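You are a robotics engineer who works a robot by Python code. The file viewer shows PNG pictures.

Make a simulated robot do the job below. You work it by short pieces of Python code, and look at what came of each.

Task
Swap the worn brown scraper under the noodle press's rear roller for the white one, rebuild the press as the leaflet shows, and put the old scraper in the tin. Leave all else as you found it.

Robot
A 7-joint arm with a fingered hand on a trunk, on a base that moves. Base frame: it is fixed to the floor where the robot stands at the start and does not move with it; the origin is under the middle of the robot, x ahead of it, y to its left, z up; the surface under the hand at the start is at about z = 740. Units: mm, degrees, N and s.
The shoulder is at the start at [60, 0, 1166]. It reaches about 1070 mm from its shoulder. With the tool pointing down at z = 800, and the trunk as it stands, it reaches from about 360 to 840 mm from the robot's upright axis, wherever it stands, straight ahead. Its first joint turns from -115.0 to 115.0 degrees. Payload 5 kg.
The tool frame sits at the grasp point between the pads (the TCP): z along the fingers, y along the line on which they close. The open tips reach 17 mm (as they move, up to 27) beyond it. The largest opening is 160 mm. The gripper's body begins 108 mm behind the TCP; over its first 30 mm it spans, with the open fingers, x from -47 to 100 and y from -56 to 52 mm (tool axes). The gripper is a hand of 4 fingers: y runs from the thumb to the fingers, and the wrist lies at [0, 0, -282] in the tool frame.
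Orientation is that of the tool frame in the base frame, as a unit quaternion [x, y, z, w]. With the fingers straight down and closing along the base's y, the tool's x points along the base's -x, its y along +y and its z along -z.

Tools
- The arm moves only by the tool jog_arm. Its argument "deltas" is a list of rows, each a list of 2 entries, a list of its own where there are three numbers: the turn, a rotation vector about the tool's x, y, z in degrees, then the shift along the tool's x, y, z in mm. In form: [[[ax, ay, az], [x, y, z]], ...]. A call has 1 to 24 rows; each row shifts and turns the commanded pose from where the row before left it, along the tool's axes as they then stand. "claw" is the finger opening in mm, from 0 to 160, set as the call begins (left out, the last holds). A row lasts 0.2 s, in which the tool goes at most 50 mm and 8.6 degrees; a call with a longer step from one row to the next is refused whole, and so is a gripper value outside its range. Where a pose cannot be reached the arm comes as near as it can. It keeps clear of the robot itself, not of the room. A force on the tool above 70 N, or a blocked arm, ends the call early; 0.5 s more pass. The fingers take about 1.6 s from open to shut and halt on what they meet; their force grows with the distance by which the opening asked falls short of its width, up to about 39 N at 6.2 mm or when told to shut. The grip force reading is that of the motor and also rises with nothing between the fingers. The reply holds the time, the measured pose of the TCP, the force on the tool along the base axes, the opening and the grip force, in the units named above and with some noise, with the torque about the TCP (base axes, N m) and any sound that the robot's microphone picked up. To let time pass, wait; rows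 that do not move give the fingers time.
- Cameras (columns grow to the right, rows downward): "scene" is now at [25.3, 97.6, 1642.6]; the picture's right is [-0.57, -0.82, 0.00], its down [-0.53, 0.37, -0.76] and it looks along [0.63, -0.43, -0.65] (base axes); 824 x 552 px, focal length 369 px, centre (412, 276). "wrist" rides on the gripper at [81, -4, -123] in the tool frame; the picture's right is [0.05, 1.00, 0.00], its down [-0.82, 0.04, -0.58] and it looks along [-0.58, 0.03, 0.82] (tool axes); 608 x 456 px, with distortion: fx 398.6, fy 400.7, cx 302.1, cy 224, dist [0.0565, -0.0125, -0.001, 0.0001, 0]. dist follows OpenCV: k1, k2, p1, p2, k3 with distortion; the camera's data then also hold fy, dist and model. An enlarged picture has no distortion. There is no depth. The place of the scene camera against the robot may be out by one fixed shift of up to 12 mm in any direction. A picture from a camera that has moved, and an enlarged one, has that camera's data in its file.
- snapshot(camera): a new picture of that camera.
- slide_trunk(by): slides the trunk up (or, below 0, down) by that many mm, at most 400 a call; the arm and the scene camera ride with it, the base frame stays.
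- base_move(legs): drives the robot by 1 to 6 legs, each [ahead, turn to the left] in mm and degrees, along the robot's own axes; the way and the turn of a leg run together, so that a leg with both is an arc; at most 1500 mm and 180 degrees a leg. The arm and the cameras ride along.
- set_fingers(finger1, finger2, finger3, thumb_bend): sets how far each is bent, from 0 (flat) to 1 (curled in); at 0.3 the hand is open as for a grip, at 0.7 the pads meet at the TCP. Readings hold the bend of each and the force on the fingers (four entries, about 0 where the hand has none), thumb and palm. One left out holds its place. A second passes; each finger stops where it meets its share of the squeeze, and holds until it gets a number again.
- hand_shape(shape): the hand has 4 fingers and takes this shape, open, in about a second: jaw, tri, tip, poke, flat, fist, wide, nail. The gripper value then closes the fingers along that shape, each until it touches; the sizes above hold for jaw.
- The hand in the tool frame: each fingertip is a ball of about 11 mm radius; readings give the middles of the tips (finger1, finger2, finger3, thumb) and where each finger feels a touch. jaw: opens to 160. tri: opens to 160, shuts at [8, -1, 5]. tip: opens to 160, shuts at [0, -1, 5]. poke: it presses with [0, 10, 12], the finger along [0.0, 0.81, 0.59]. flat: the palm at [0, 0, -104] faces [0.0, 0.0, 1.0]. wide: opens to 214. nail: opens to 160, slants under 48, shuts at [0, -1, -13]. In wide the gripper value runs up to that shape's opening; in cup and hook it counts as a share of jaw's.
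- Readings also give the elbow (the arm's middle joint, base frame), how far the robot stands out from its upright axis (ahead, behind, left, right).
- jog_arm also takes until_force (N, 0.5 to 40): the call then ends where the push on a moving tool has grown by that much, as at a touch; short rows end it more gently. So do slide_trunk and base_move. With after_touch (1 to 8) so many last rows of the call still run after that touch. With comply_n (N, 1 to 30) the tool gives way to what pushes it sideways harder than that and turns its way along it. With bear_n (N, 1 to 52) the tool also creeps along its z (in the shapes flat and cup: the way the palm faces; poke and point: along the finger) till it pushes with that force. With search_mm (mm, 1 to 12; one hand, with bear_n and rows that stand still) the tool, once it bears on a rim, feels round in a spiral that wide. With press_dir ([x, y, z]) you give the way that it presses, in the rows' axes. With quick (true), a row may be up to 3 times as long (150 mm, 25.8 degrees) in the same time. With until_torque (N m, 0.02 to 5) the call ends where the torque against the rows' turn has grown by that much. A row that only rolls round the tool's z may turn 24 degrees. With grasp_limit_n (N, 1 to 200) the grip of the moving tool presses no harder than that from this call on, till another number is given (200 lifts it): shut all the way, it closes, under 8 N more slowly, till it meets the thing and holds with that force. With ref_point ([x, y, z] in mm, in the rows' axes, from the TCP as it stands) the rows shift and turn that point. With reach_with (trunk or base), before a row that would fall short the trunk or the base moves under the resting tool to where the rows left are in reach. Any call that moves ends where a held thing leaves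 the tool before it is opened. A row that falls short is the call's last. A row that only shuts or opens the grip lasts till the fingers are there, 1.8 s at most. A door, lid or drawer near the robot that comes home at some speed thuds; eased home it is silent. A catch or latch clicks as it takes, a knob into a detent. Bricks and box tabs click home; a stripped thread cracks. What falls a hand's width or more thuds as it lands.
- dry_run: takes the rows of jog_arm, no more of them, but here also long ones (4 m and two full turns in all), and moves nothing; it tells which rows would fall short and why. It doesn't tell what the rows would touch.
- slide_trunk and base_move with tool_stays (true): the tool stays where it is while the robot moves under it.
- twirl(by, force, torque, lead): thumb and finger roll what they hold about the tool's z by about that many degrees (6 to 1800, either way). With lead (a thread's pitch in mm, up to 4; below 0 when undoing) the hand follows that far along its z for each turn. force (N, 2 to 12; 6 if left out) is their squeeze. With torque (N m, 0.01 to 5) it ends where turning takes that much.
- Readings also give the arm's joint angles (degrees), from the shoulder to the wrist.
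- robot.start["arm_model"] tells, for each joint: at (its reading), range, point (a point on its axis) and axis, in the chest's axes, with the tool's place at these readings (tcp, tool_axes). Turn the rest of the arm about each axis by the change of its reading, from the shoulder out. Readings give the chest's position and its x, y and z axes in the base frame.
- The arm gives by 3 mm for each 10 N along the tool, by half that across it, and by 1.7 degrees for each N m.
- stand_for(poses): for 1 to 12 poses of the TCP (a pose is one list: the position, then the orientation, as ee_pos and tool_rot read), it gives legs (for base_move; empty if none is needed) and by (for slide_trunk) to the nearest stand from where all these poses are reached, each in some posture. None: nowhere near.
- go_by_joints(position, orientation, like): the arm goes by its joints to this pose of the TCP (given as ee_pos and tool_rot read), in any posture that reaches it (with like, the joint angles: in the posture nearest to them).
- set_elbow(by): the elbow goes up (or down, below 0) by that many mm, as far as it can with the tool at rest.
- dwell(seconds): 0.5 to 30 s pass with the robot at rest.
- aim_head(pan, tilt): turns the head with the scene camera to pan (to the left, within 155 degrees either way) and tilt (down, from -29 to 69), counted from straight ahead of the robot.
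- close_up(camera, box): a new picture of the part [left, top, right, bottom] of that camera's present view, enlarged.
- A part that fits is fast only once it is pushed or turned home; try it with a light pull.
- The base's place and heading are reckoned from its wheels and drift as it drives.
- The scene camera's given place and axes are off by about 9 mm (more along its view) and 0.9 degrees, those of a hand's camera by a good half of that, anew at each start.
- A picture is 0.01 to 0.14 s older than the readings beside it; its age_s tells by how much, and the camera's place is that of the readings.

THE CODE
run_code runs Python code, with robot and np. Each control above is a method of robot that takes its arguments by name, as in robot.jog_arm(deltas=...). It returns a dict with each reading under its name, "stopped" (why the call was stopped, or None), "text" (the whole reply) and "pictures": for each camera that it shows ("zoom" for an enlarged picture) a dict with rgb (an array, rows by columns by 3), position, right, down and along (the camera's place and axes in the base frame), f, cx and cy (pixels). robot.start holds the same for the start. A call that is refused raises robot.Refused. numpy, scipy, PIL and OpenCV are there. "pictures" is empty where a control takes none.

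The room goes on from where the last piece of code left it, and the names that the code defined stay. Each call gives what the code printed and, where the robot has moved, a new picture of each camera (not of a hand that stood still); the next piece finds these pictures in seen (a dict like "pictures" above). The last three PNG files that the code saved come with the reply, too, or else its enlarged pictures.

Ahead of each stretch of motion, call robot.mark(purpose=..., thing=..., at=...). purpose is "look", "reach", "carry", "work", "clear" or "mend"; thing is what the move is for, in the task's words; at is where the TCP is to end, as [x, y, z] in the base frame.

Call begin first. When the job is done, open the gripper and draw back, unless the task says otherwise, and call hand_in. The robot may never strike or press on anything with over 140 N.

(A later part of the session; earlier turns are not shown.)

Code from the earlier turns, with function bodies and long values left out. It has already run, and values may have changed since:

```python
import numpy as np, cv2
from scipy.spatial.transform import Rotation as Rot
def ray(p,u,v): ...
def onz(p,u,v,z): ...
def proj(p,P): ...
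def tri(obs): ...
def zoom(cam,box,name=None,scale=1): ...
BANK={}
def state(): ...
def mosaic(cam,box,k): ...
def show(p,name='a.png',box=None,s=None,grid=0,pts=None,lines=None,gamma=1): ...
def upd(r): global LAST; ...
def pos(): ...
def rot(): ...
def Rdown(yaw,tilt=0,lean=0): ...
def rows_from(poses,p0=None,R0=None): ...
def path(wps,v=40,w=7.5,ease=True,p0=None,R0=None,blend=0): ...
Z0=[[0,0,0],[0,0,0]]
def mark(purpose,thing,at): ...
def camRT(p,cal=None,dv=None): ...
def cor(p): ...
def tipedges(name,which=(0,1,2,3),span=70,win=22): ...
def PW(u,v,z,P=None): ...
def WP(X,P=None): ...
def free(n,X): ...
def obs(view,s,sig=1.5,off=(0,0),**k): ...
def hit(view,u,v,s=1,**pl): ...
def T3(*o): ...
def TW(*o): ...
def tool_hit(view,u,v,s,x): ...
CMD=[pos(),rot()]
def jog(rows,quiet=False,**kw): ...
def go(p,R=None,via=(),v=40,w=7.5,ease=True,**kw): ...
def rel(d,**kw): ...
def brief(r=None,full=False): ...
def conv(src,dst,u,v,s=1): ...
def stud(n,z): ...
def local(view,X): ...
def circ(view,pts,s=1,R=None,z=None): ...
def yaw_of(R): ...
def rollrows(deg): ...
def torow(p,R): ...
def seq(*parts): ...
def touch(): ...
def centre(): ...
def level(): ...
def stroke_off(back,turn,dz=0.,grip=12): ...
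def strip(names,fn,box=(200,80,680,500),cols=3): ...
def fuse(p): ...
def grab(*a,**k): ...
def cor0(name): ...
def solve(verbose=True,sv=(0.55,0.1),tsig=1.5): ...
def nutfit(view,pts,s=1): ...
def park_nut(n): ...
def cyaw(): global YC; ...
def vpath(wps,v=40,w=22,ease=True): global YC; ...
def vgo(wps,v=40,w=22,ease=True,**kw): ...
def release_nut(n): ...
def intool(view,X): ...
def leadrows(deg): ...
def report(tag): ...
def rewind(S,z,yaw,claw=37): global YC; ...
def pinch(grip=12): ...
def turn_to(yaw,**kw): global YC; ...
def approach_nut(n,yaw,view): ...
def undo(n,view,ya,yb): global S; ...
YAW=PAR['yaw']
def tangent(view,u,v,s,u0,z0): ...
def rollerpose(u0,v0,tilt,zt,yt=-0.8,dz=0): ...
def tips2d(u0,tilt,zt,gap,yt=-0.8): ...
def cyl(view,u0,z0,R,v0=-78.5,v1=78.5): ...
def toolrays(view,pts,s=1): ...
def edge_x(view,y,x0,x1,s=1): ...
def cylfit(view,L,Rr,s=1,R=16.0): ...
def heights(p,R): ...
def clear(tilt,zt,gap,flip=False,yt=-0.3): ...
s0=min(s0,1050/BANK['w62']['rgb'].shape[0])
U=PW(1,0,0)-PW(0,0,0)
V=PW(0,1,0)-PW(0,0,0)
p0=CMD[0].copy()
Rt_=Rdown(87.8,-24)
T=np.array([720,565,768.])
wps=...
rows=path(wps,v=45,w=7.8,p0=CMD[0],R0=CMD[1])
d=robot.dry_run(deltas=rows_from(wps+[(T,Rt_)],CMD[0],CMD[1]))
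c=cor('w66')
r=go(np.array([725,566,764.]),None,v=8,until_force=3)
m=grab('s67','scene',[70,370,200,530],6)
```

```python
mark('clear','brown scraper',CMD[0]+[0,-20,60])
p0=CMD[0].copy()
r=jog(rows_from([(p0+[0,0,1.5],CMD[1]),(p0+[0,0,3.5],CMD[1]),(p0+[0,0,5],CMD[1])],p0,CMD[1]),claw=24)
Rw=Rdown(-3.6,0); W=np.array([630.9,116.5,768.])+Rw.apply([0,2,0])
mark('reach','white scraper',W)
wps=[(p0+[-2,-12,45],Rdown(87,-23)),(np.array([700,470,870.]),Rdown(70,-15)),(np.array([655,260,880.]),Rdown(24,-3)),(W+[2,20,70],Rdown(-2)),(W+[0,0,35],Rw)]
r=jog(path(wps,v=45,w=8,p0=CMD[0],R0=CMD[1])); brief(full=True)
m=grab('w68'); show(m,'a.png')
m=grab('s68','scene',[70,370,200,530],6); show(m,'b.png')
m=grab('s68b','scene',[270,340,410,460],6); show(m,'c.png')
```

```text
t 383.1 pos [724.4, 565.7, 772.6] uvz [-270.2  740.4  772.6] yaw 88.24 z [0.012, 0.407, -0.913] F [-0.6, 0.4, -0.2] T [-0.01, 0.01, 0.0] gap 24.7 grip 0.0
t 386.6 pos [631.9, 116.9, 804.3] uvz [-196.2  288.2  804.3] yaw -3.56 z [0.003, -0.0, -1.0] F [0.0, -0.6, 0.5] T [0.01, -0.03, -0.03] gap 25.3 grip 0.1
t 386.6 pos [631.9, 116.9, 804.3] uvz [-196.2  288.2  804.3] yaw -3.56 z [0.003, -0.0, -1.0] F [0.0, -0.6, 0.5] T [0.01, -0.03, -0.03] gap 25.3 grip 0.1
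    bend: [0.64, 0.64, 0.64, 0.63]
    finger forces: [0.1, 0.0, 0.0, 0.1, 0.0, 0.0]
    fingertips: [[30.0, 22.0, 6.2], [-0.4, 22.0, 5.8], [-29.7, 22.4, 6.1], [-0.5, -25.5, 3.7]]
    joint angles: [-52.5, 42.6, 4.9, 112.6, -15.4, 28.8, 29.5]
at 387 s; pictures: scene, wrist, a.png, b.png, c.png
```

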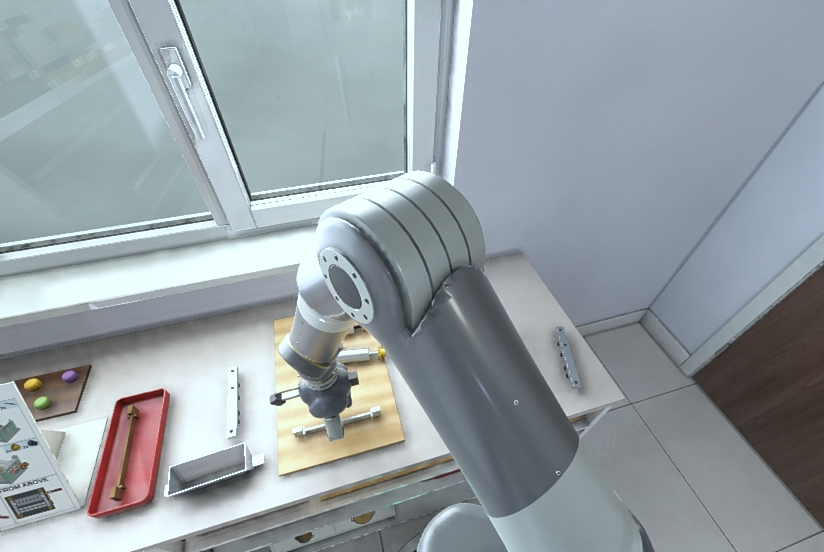

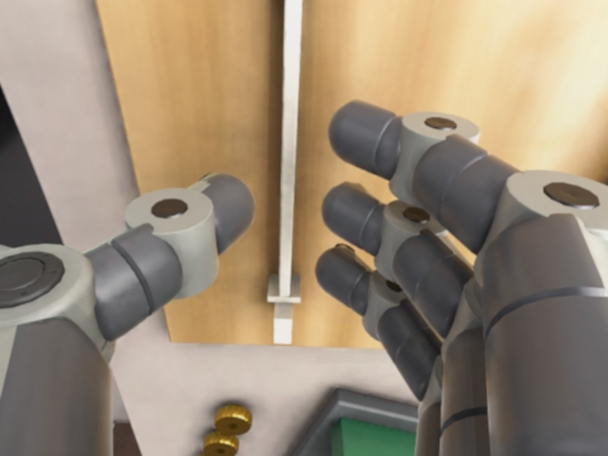

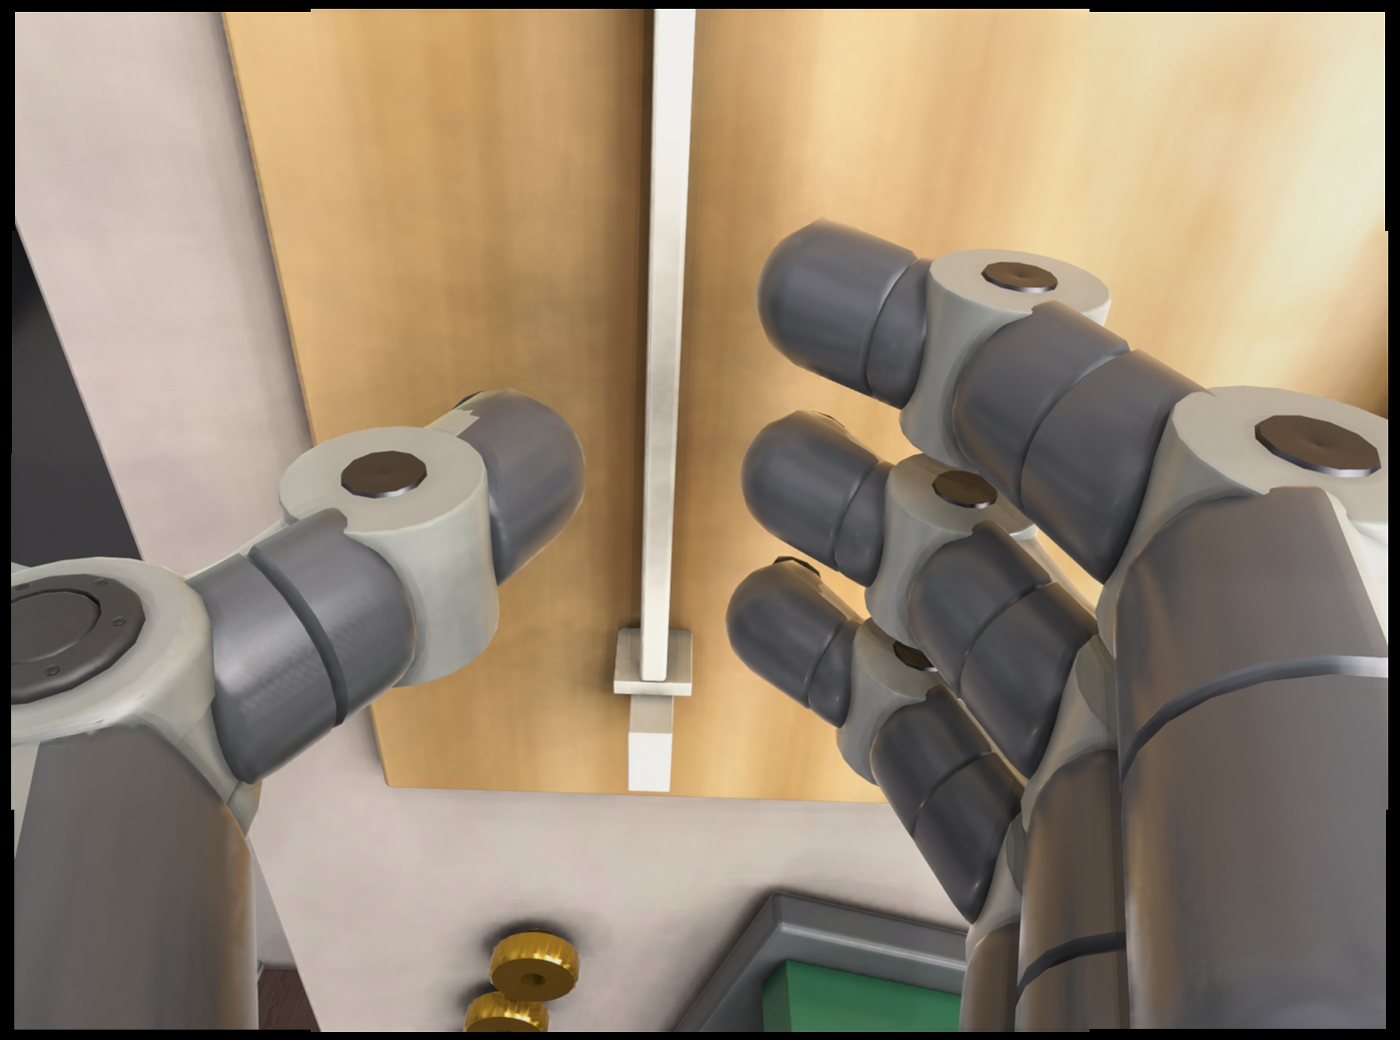

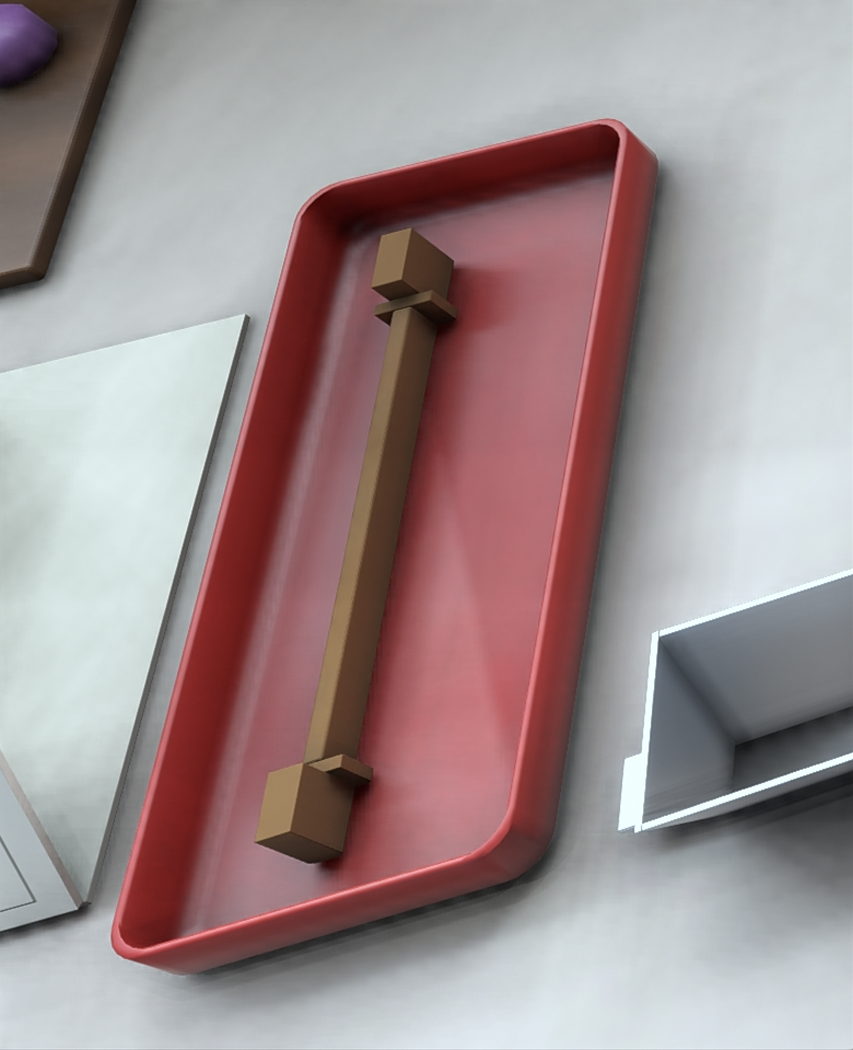

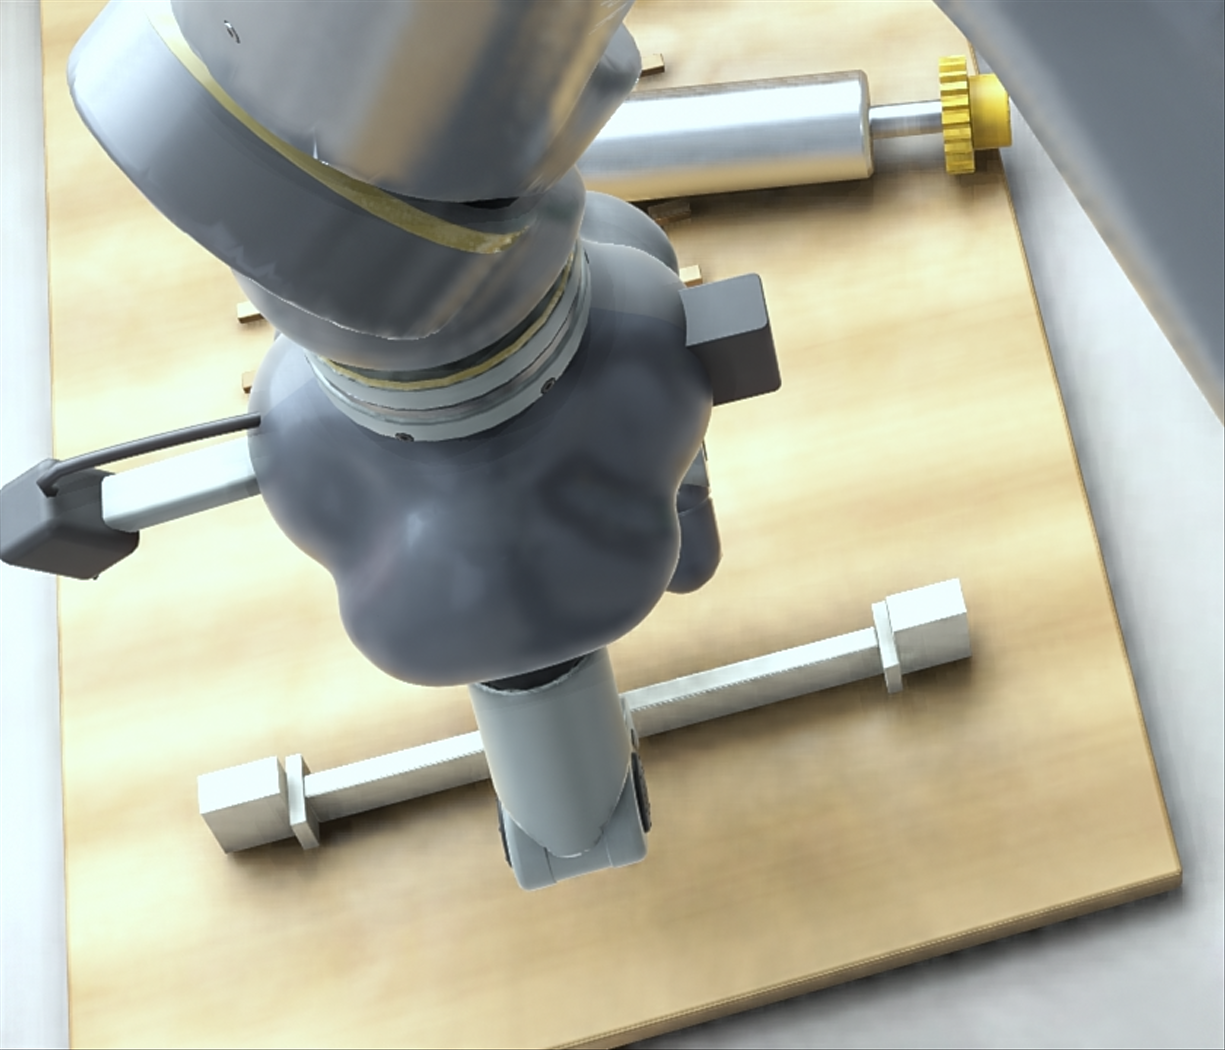

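```python
p0=CMD[0].copy(); R=CMD[1]
r=go(p0+R.apply([0,0.8,0])*1+np.array([0,0,-20.]),None,v=20,ease=False,claw=18,quiet=True)
r=go(np.r_[CMD[0][:2],770.0],None,v=5,until_force=3,ease=False); print(r['finger forces'])
r=jog([Z0]*4,claw=0,grasp_limit_n=14); brief(full=True)
m=grab('w69'); show(m,'a.png')
```

```text
t 388.3 pos [633.4, 116.5, 769.1] uvz [-194.6  288.4  769.1] yaw -3.56 z [0.003, -0.0, -1.0] F [0.2, 0.9, 1.1] T [0.01, 0.0, -0.02] gap 16.1 grip 0.0
    touch: [-, -, -, [0.7, -25.4, 19.3]]
[0.1, 0.0, 0.1, 0.0, 1.2, 0.1]
t 389.7 pos [633.3, 116.3, 769.1] uvz [-194.7  288.1  769.1] yaw -3.40 z [0.003, -0.0, -1.0] F [-0.1, 0.6, 0.0] T [0.01, -0.03, -0.02] gap 1.0 grip 13.9
    mean force: [-0.08, -0.07, 0.85]
    touch: [[29.6, 3.6, 6.0], [-0.4, 3.1, 5.8], [-30.0, 2.4, 6.3], [0.6, -2.9, 5.2]]
t 389.7 pos [633.3, 116.3, 769.1] uvz [-194.7  288.1  769.1] yaw -3.40 z [0.003, -0.0, -1.0] F [-0.1, 0.6, 0.0] T [0.01, -0.03, -0.02] gap 1.0 grip 13.9
    mean force: [-0.08, -0.07, 0.85]
    bend: [0.7, 0.7, 0.7, 0.7]
    finger forces: [4.2, 4.3, 4.2, 0.1, 13.0, 0.0]
    fingertips: [[30.0, 10.3, 6.7], [0.0, 11.2, 6.6], [-29.9, 11.7, 6.1], [0.0, -12.3, 4.4]]
    touch: [[29.6, 3.6, 6.0], [-0.4, 3.1, 5.8], [-30.0, 2.4, 6.3], [0.6, -2.9, 5.2]]
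    joint angles: [-53.2, 47.1, 4.2, 111.2, -15.0, 25.2, 30.8]
at 390 s; pictures: scene, wrist, a.png
```

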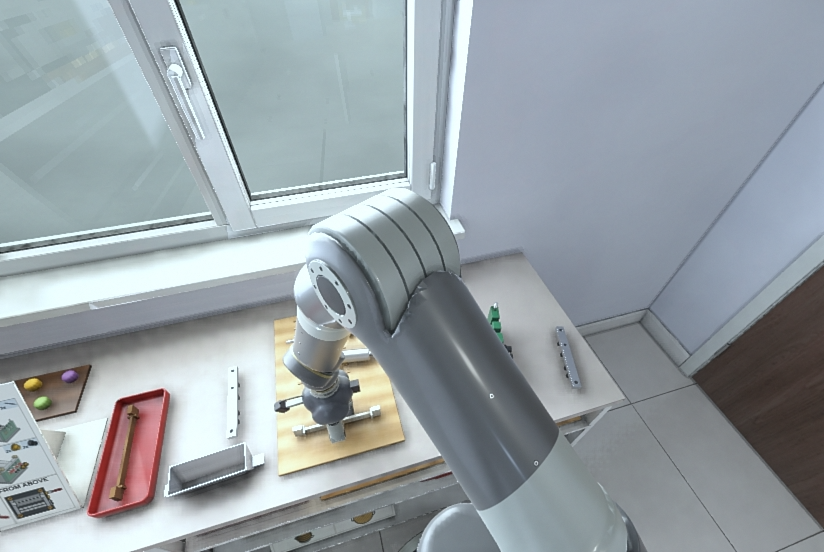

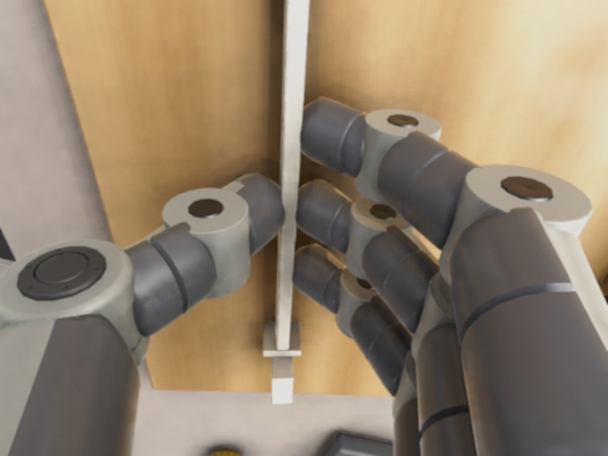

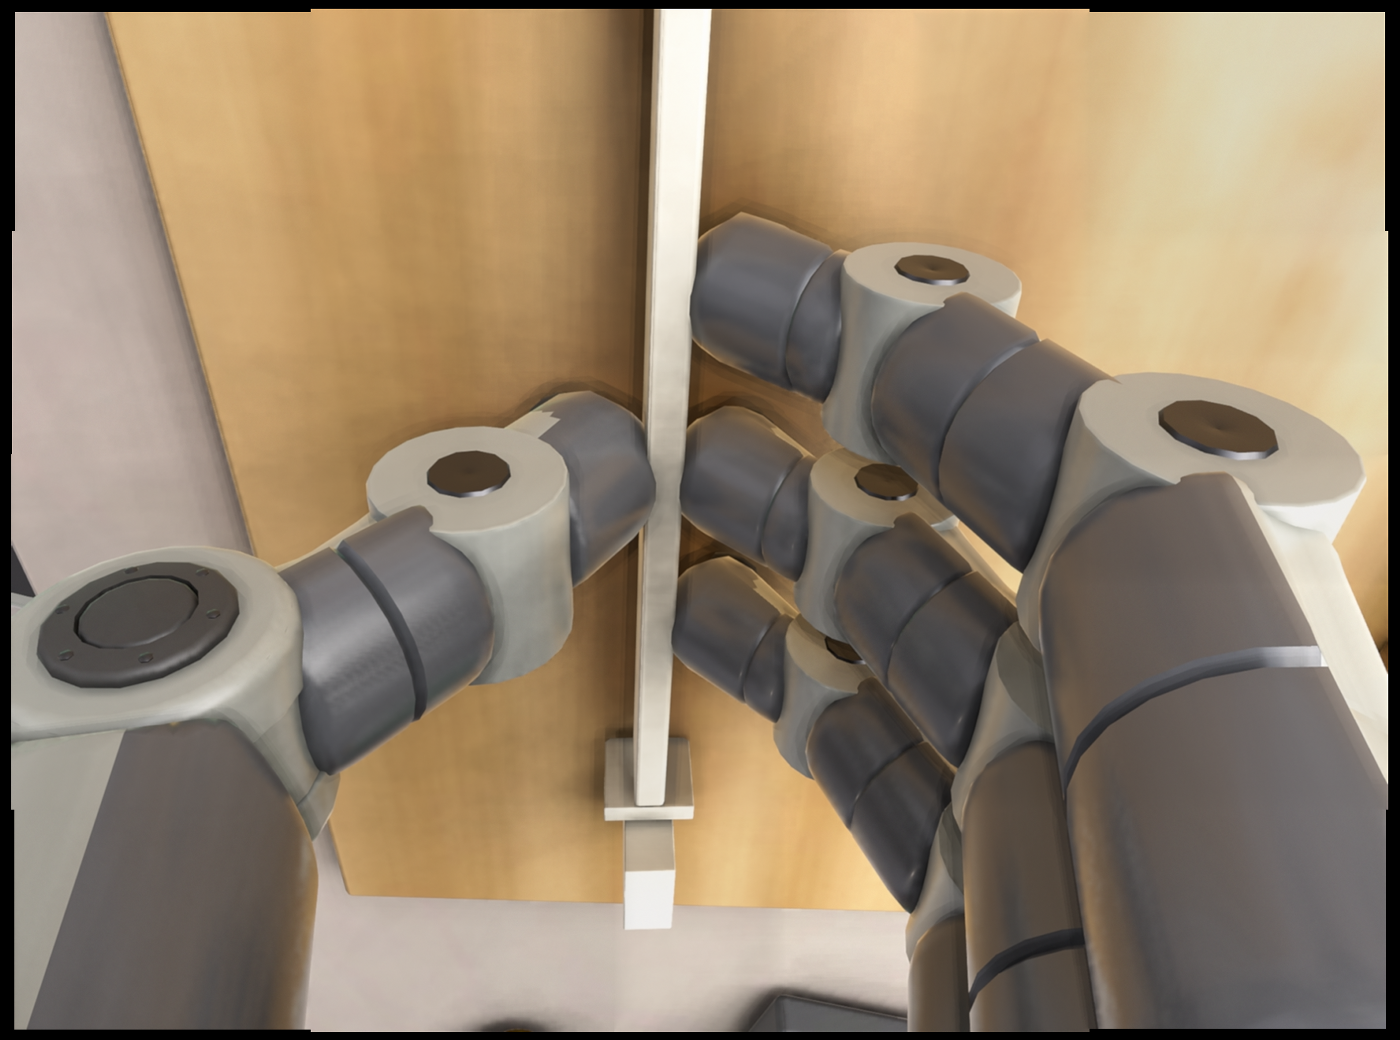

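```python
mark('carry','white scraper',PW(45.7,-0.5,816))
p0=CMD[0].copy(); R0=Rdown(YAW+0.3)
r=jog(path([(p0+[0,0,8],None)],v=8,ease=False,p0=p0,R0=CMD[1])+path([(p0+[3,-5,60],Rdown(-4.5)),(np.array([690,0,905.]),Rdown(-12)),(PW(35,70,925),Rdown(-19)),(PW(45,5,908),R0),(PW(45.7,-0.5,880),R0)],v=36,w=5,p0=p0+[0,0,8],R0=CMD[1])); brief(full=True)
m=grab('w70'); show(m,'a.png')
m=grab('s70','scene'); show(m,'b.png')
```

```text
t 393.4 pos [755.1, -238.7, 881.1] uvz [ 46.    0.1 881.1] yaw -20.52 z [0.001, 0.003, -1.0] F [-0.2, -0.2, -0.8] T [0.01, -0.01, -0.03] gap 1.0 grip 13.9
    touch: [[29.6, 2.7, 6.0], [-0.3, 3.1, 6.5], [-30.3, 3.4, 6.3], [-0.1, -2.7, 5.2]]
t 393.4 pos [755.1, -238.7, 881.1] uvz [ 46.    0.1 881.1] yaw -20.52 z [0.001, 0.003, -1.0] F [-0.2, -0.2, -0.8] T [0.01, -0.01, -0.03] gap 1.0 grip 13.9
    bend: [0.7, 0.7, 0.7, 0.7]
    finger forces: [4.2, 4.4, 4.2, 0.0, 12.8, 0.0]
    fingertips: [[30.0, 10.3, 6.7], [0.0, 11.2, 6.6], [-29.9, 11.7, 6.1], [0.0, -12.3, 4.4]]
    touch: [[29.6, 2.7, 6.0], [-0.3, 3.1, 6.5], [-30.3, 3.4, 6.3], [-0.1, -2.7, 5.2]]
    joint angles: [-15.8, 41.8, 1.3, 96.1, -14.0, 49.0, -5.1]
at 393 s; pictures: scene, wrist, a.png, b.png
```

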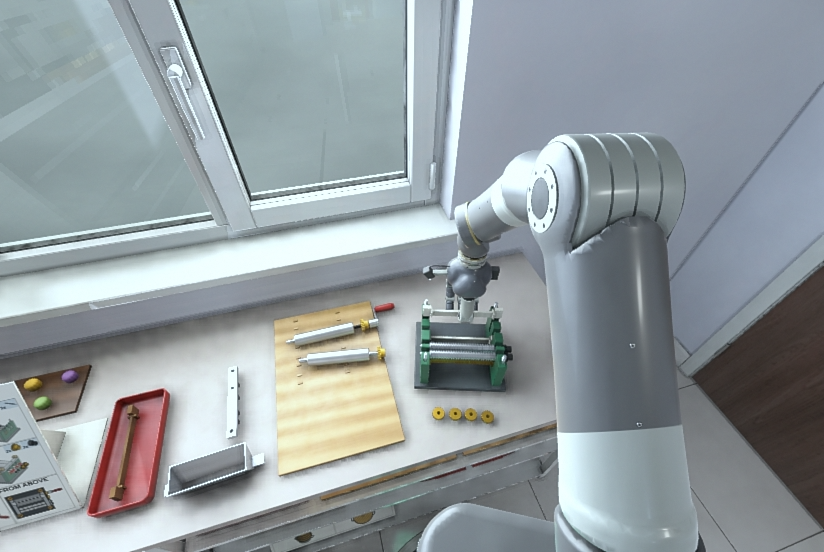

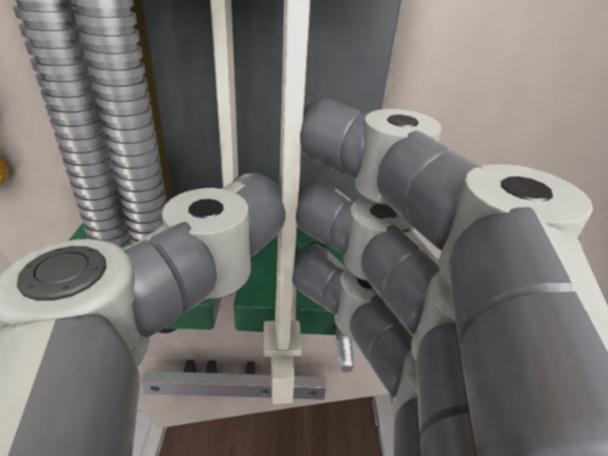

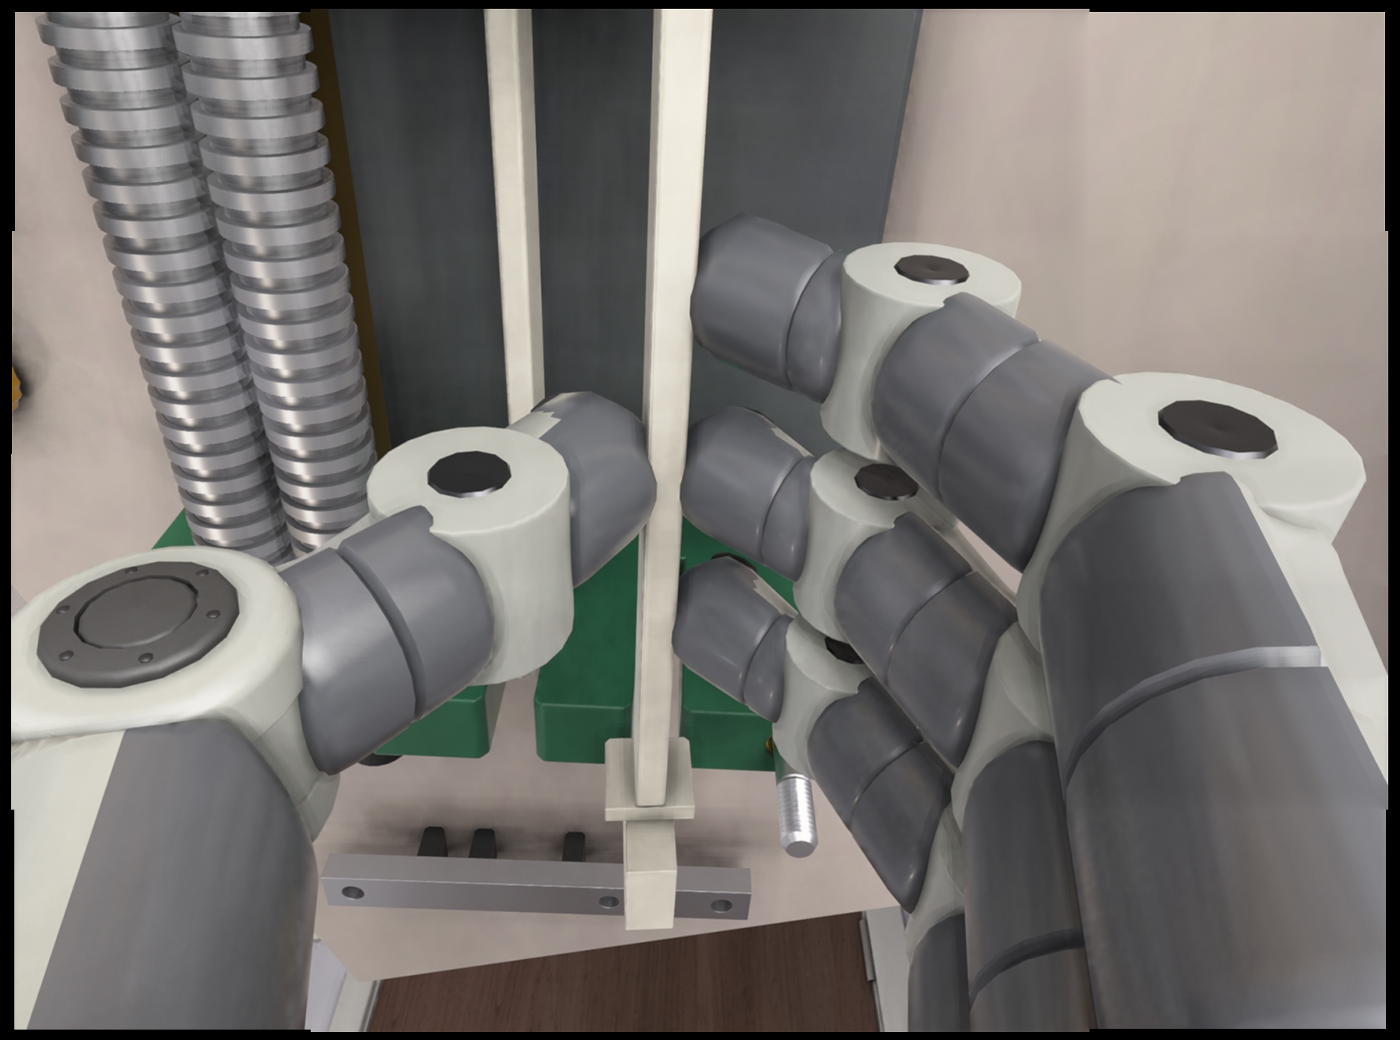

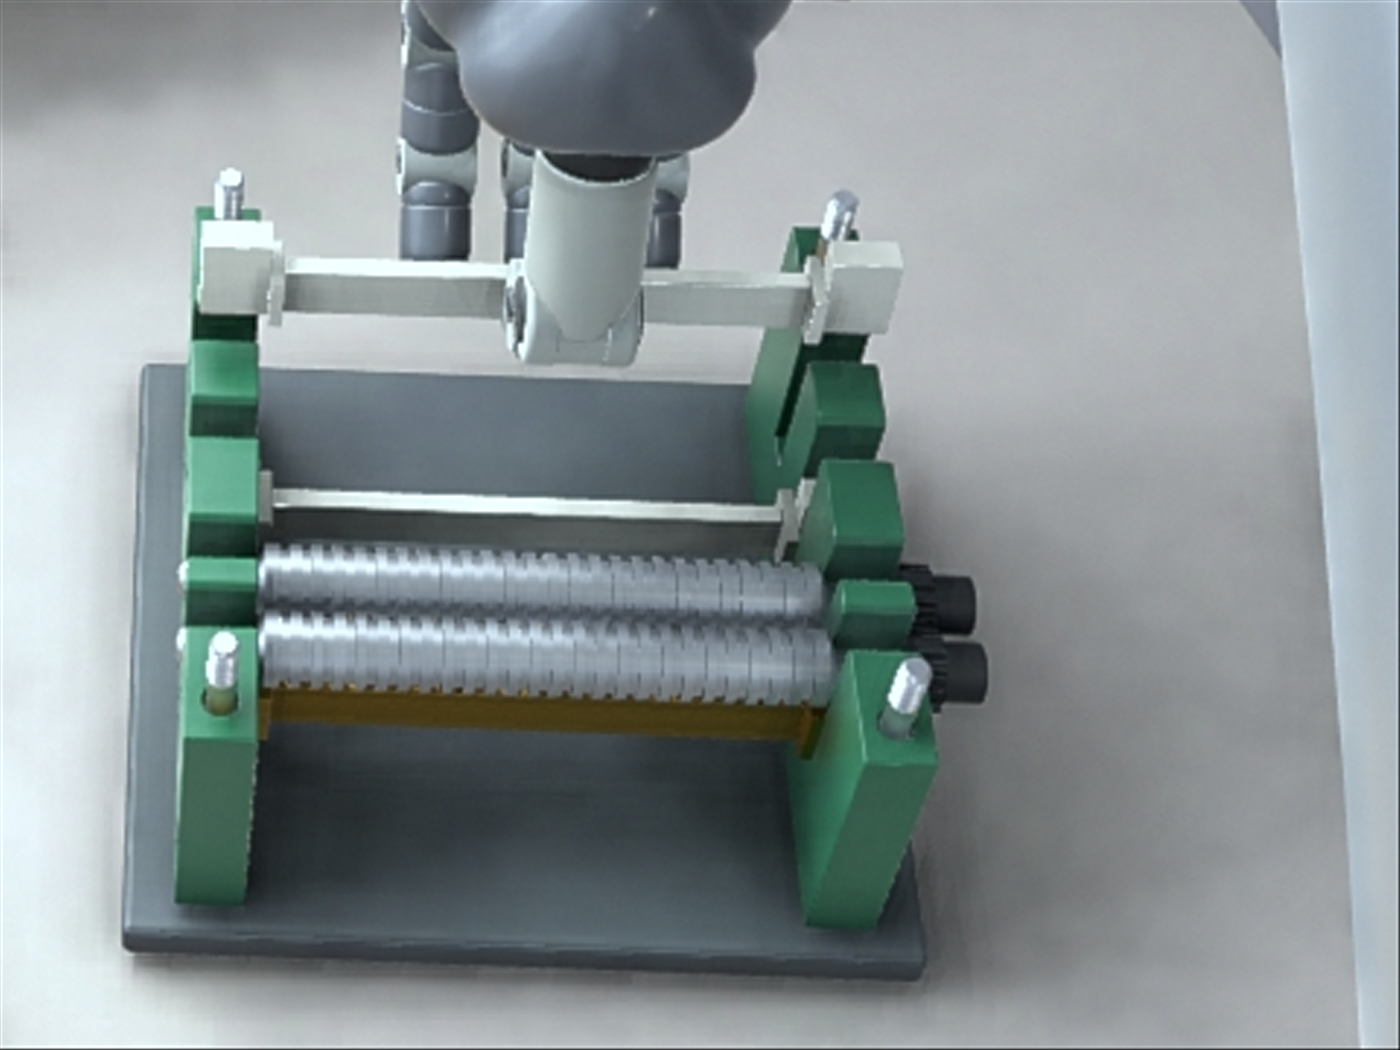

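```python
m=grab('w71','wrist',[220,280,380,420],6); s=show(m,'a.png',grid=50); print(s)
m=grab('s71','scene',[415,295,515,345],6) ; s2=show(m,'b.png',grid=50); print(s2)
def toolz(view,u,v,s,z):
    p=BANK[view];c=cor(view);Rt=Rot.from_quat(p['q']);o,d=ray(c,u/s,v/s);o=Rt.inv().apply(o-p['ee']);d=Rt.inv().apply(d);return o+d*(z-o[2])/d[2]
for view,pts in [('w70',dict(tl=(654,20),tr=(711,20),bl=(637,800),br=(664,800),cl=(606,818),cr=(693,818))),('w64',dict(tl=(638,20),tr=(688,20),bl=(628,798),br=(656,798),cl=(596,814),cr=(686,814)))]:
    print(view,{k:toolz(view,*q,s0,0.3).round(1).tolist() for k,q in pts.items()})
print('stud',hit('w70',799,848,s0,z=879).round(1),'post',hit('w70',536,704,s0,z=851).round(1),hit('w70',683,713,s0,z=851).round(1))
print('front scraper',hit('w70',485,20,s0,z=812.5).round(1),hit('w70',517,20,s0,z=812.5).round(1),hit('w70',508,400,s0,z=812.5).round(1))
print(WP(BANK['w70']['ee']),yaw_of(Rot.from_quat(BANK['w70']['q'])))
```

```text
1.25
2.3333333333333335
w70 {'tl': [64.9, -3.1, 0.3], 'tr': [65.3, 3.4, 0.3], 'bl': [-73.8, -2.7, 0.3], 'br': [-73.5, 2.7, 0.3], 'cl': [-79.8, -8.8, 0.3], 'cr': [-78.8, 8.7, 0.3]}
w64 {'tl': [64.8, -5.0, 0.3], 'tr': [65.1, 0.7, 0.3], 'bl': [-73.3, -4.5, 0.3], 'br': [-72.9, 1.1, 0.3], 'cl': [-78.6, -10.8, 0.3], 'cr': [-77.6, 7.2, 0.3]}
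stud [ 78.2 -89.1 879. ] post [ 19.4 -79.3 851. ] [ 52.9 -80.1 851. ]
front scraper [  9.6  54.1 812.5] [ 15.3  54.5 812.5] [  9.6 -22.8 812.5]
[ 45.94   0.15 881.06] -20.487676984089138
at 393 s; pictures: a.png, b.png
```

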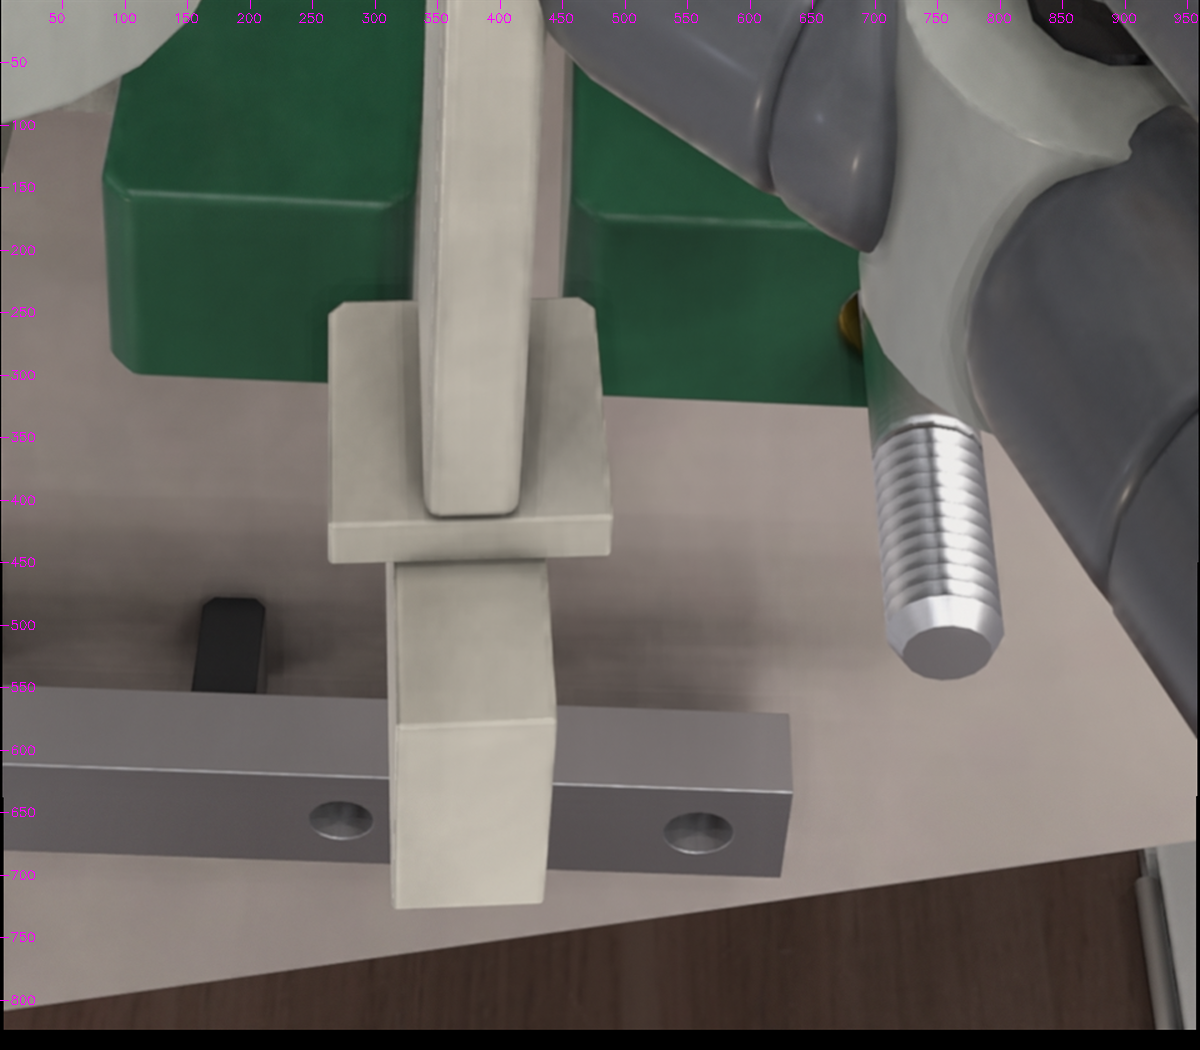

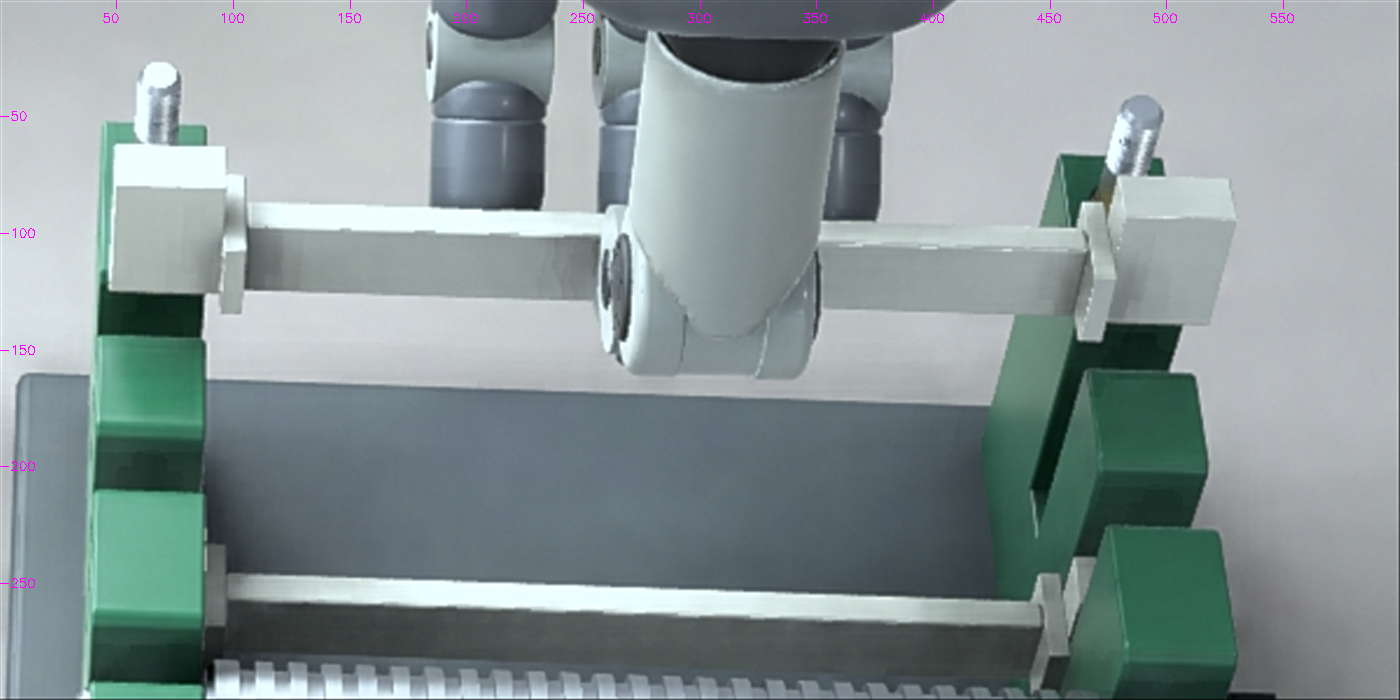

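```python
print('scene collars',hit('s71',221,312,s2,z=863.5).round(1),hit('s71',1103,340,s2,z=863.5).round(1))
print('scene blocks bottom front',hit('s71',109,290,s2,z=863.5).round(1),hit('s71',1211,324,s2,z=863.5).round(1))
print('scene blocks top',[hit('s71',*q,s2,z=893.5).round(1) for q in [(115,145),(114,186),(1229,180),(1236,220)]])
print('plates inner',hit('s71',205,340,s2,z=851).round(1),hit('s71',1089,371,s2,z=851).round(1),'outer',hit('s71',97,336,s2,z=851).round(1),hit('s71',1194,374,s2,z=851).round(1))
print('wrist slot',hit('w71',417,235,s,z=849).round(1),hit('w71',573,200,s,z=849).round(1), hit('w71',135,192,s,z=851).round(1), hit('w71',610,215,s,z=851).round(1))
print('wrist collar bottom',hit('w71',330,302,s,z=863.8).round(1),hit('w71',597,297,s,z=863.8).round(1),'top',hit('w71',330,562,s,z=880.8).round(1),hit('w71',610,554,s,z=880.8).round(1))
print('bar left end',WP(pos()+rot().apply([65,0.15,0.3])).round(1),WP(pos()+rot().apply([-73.6,0,0.3])).round(1))
```

```text
scene collars [ 36.4  78.4 863.5] [ 36.6 -80.4 863.5]
scene blocks bottom front [ 40.5  98.7 863.5] [  40.9 -100.3  863.5]
scene blocks top [array([ 50.3,  98.6, 893.5]), array([ 41.1,  98.6, 893.5]), array([ 50.4, -99.2, 893.5]), array([ 41.6, -99.3, 893.5])]
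plates inner [ 39.1  80.8 851. ] [ 38.7 -80.2 851. ] outer [ 39.2 100.5 851. ] [ 38.8 -99.2 851. ]
wrist slot [ 41.4 -84.4 849. ] [ 52.6 -80.  849. ] [ 21.2 -79.1 851. ] [ 55.3 -79.3 851. ]
wrist collar bottom [ 36.2 -75.2 863.8] [ 54.1 -73.5 863.8] top [ 37.6 -80.2 880.8] [ 55.4 -78.2 880.8]
bar left end [ 45.6  65.1 881. ] [ 46.5 -73.5 880.6]
at 393 s; pictures: none, as the robot has not moved
```

```python
p0=CMD[0].copy(); R1=Rot.from_euler('z',-0.3,degrees=True)*CMD[1]
q=p0+1.1*U+1.2*V
r=jog(path([(q+[0,0,-7],R1)],v=7,ease=False,p0=p0,R0=CMD[1])+path([(np.r_[q[:2],810.5],R1)],v=5,ease=False,p0=q+[0,0,-7],R0=R1),until_force=5); brief(full=True)
m=grab('w72'); show(m,'a.png')
m=grab('s72','scene'); show(m,'b.png')
```

```text
t 397.2 pos [756.3, -237.8, 814.2] uvz [ 46.8   1.4 814.2] yaw -21.03 z [0.0, 0.0, -1.0] F [-0.5, -0.3, 0.6] T [-0.01, -0.05, 0.03] gap 1.2 grip 14.1
    touch: [[30.1, 3.4, 5.5], [0.8, 3.1, 5.7], [-30.2, 1.9, 7.0], [-0.2, -3.6, 3.9]]
    stopped in row 15: the force on the tool changed by as much as was asked; the commanded pose now lies on the row's line, as far along as the tool got
t 397.2 pos [756.3, -237.8, 814.2] uvz [ 46.8   1.4 814.2] yaw -21.03 z [0.0, 0.0, -1.0] F [-0.5, -0.3, 0.6] T [-0.01, -0.05, 0.03] gap 1.2 grip 14.1
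    bend: [0.7, 0.7, 0.7, 0.7]
    finger forces: [4.2, 4.4, 4.7, 0.0, 14.2, 0.0]
    fingertips: [[30.0, 10.3, 6.7], [0.0, 11.2, 6.6], [-29.5, 11.8, 5.7], [0.0, -12.3, 4.4]]
    touch: [[30.1, 3.4, 5.5], [0.8, 3.1, 5.7], [-30.2, 1.9, 7.0], [-0.2, -3.6, 3.9]]
    joint angles: [-15.9, 49.1, 1.2, 95.0, -12.2, 41.6, -2.3]
    stopped in row 15: the force on the tool changed by as much as was asked; the commanded pose now lies on the row's line, as far along as the tool got
at 397 s; pictures: scene, wrist, a.png, b.png
```

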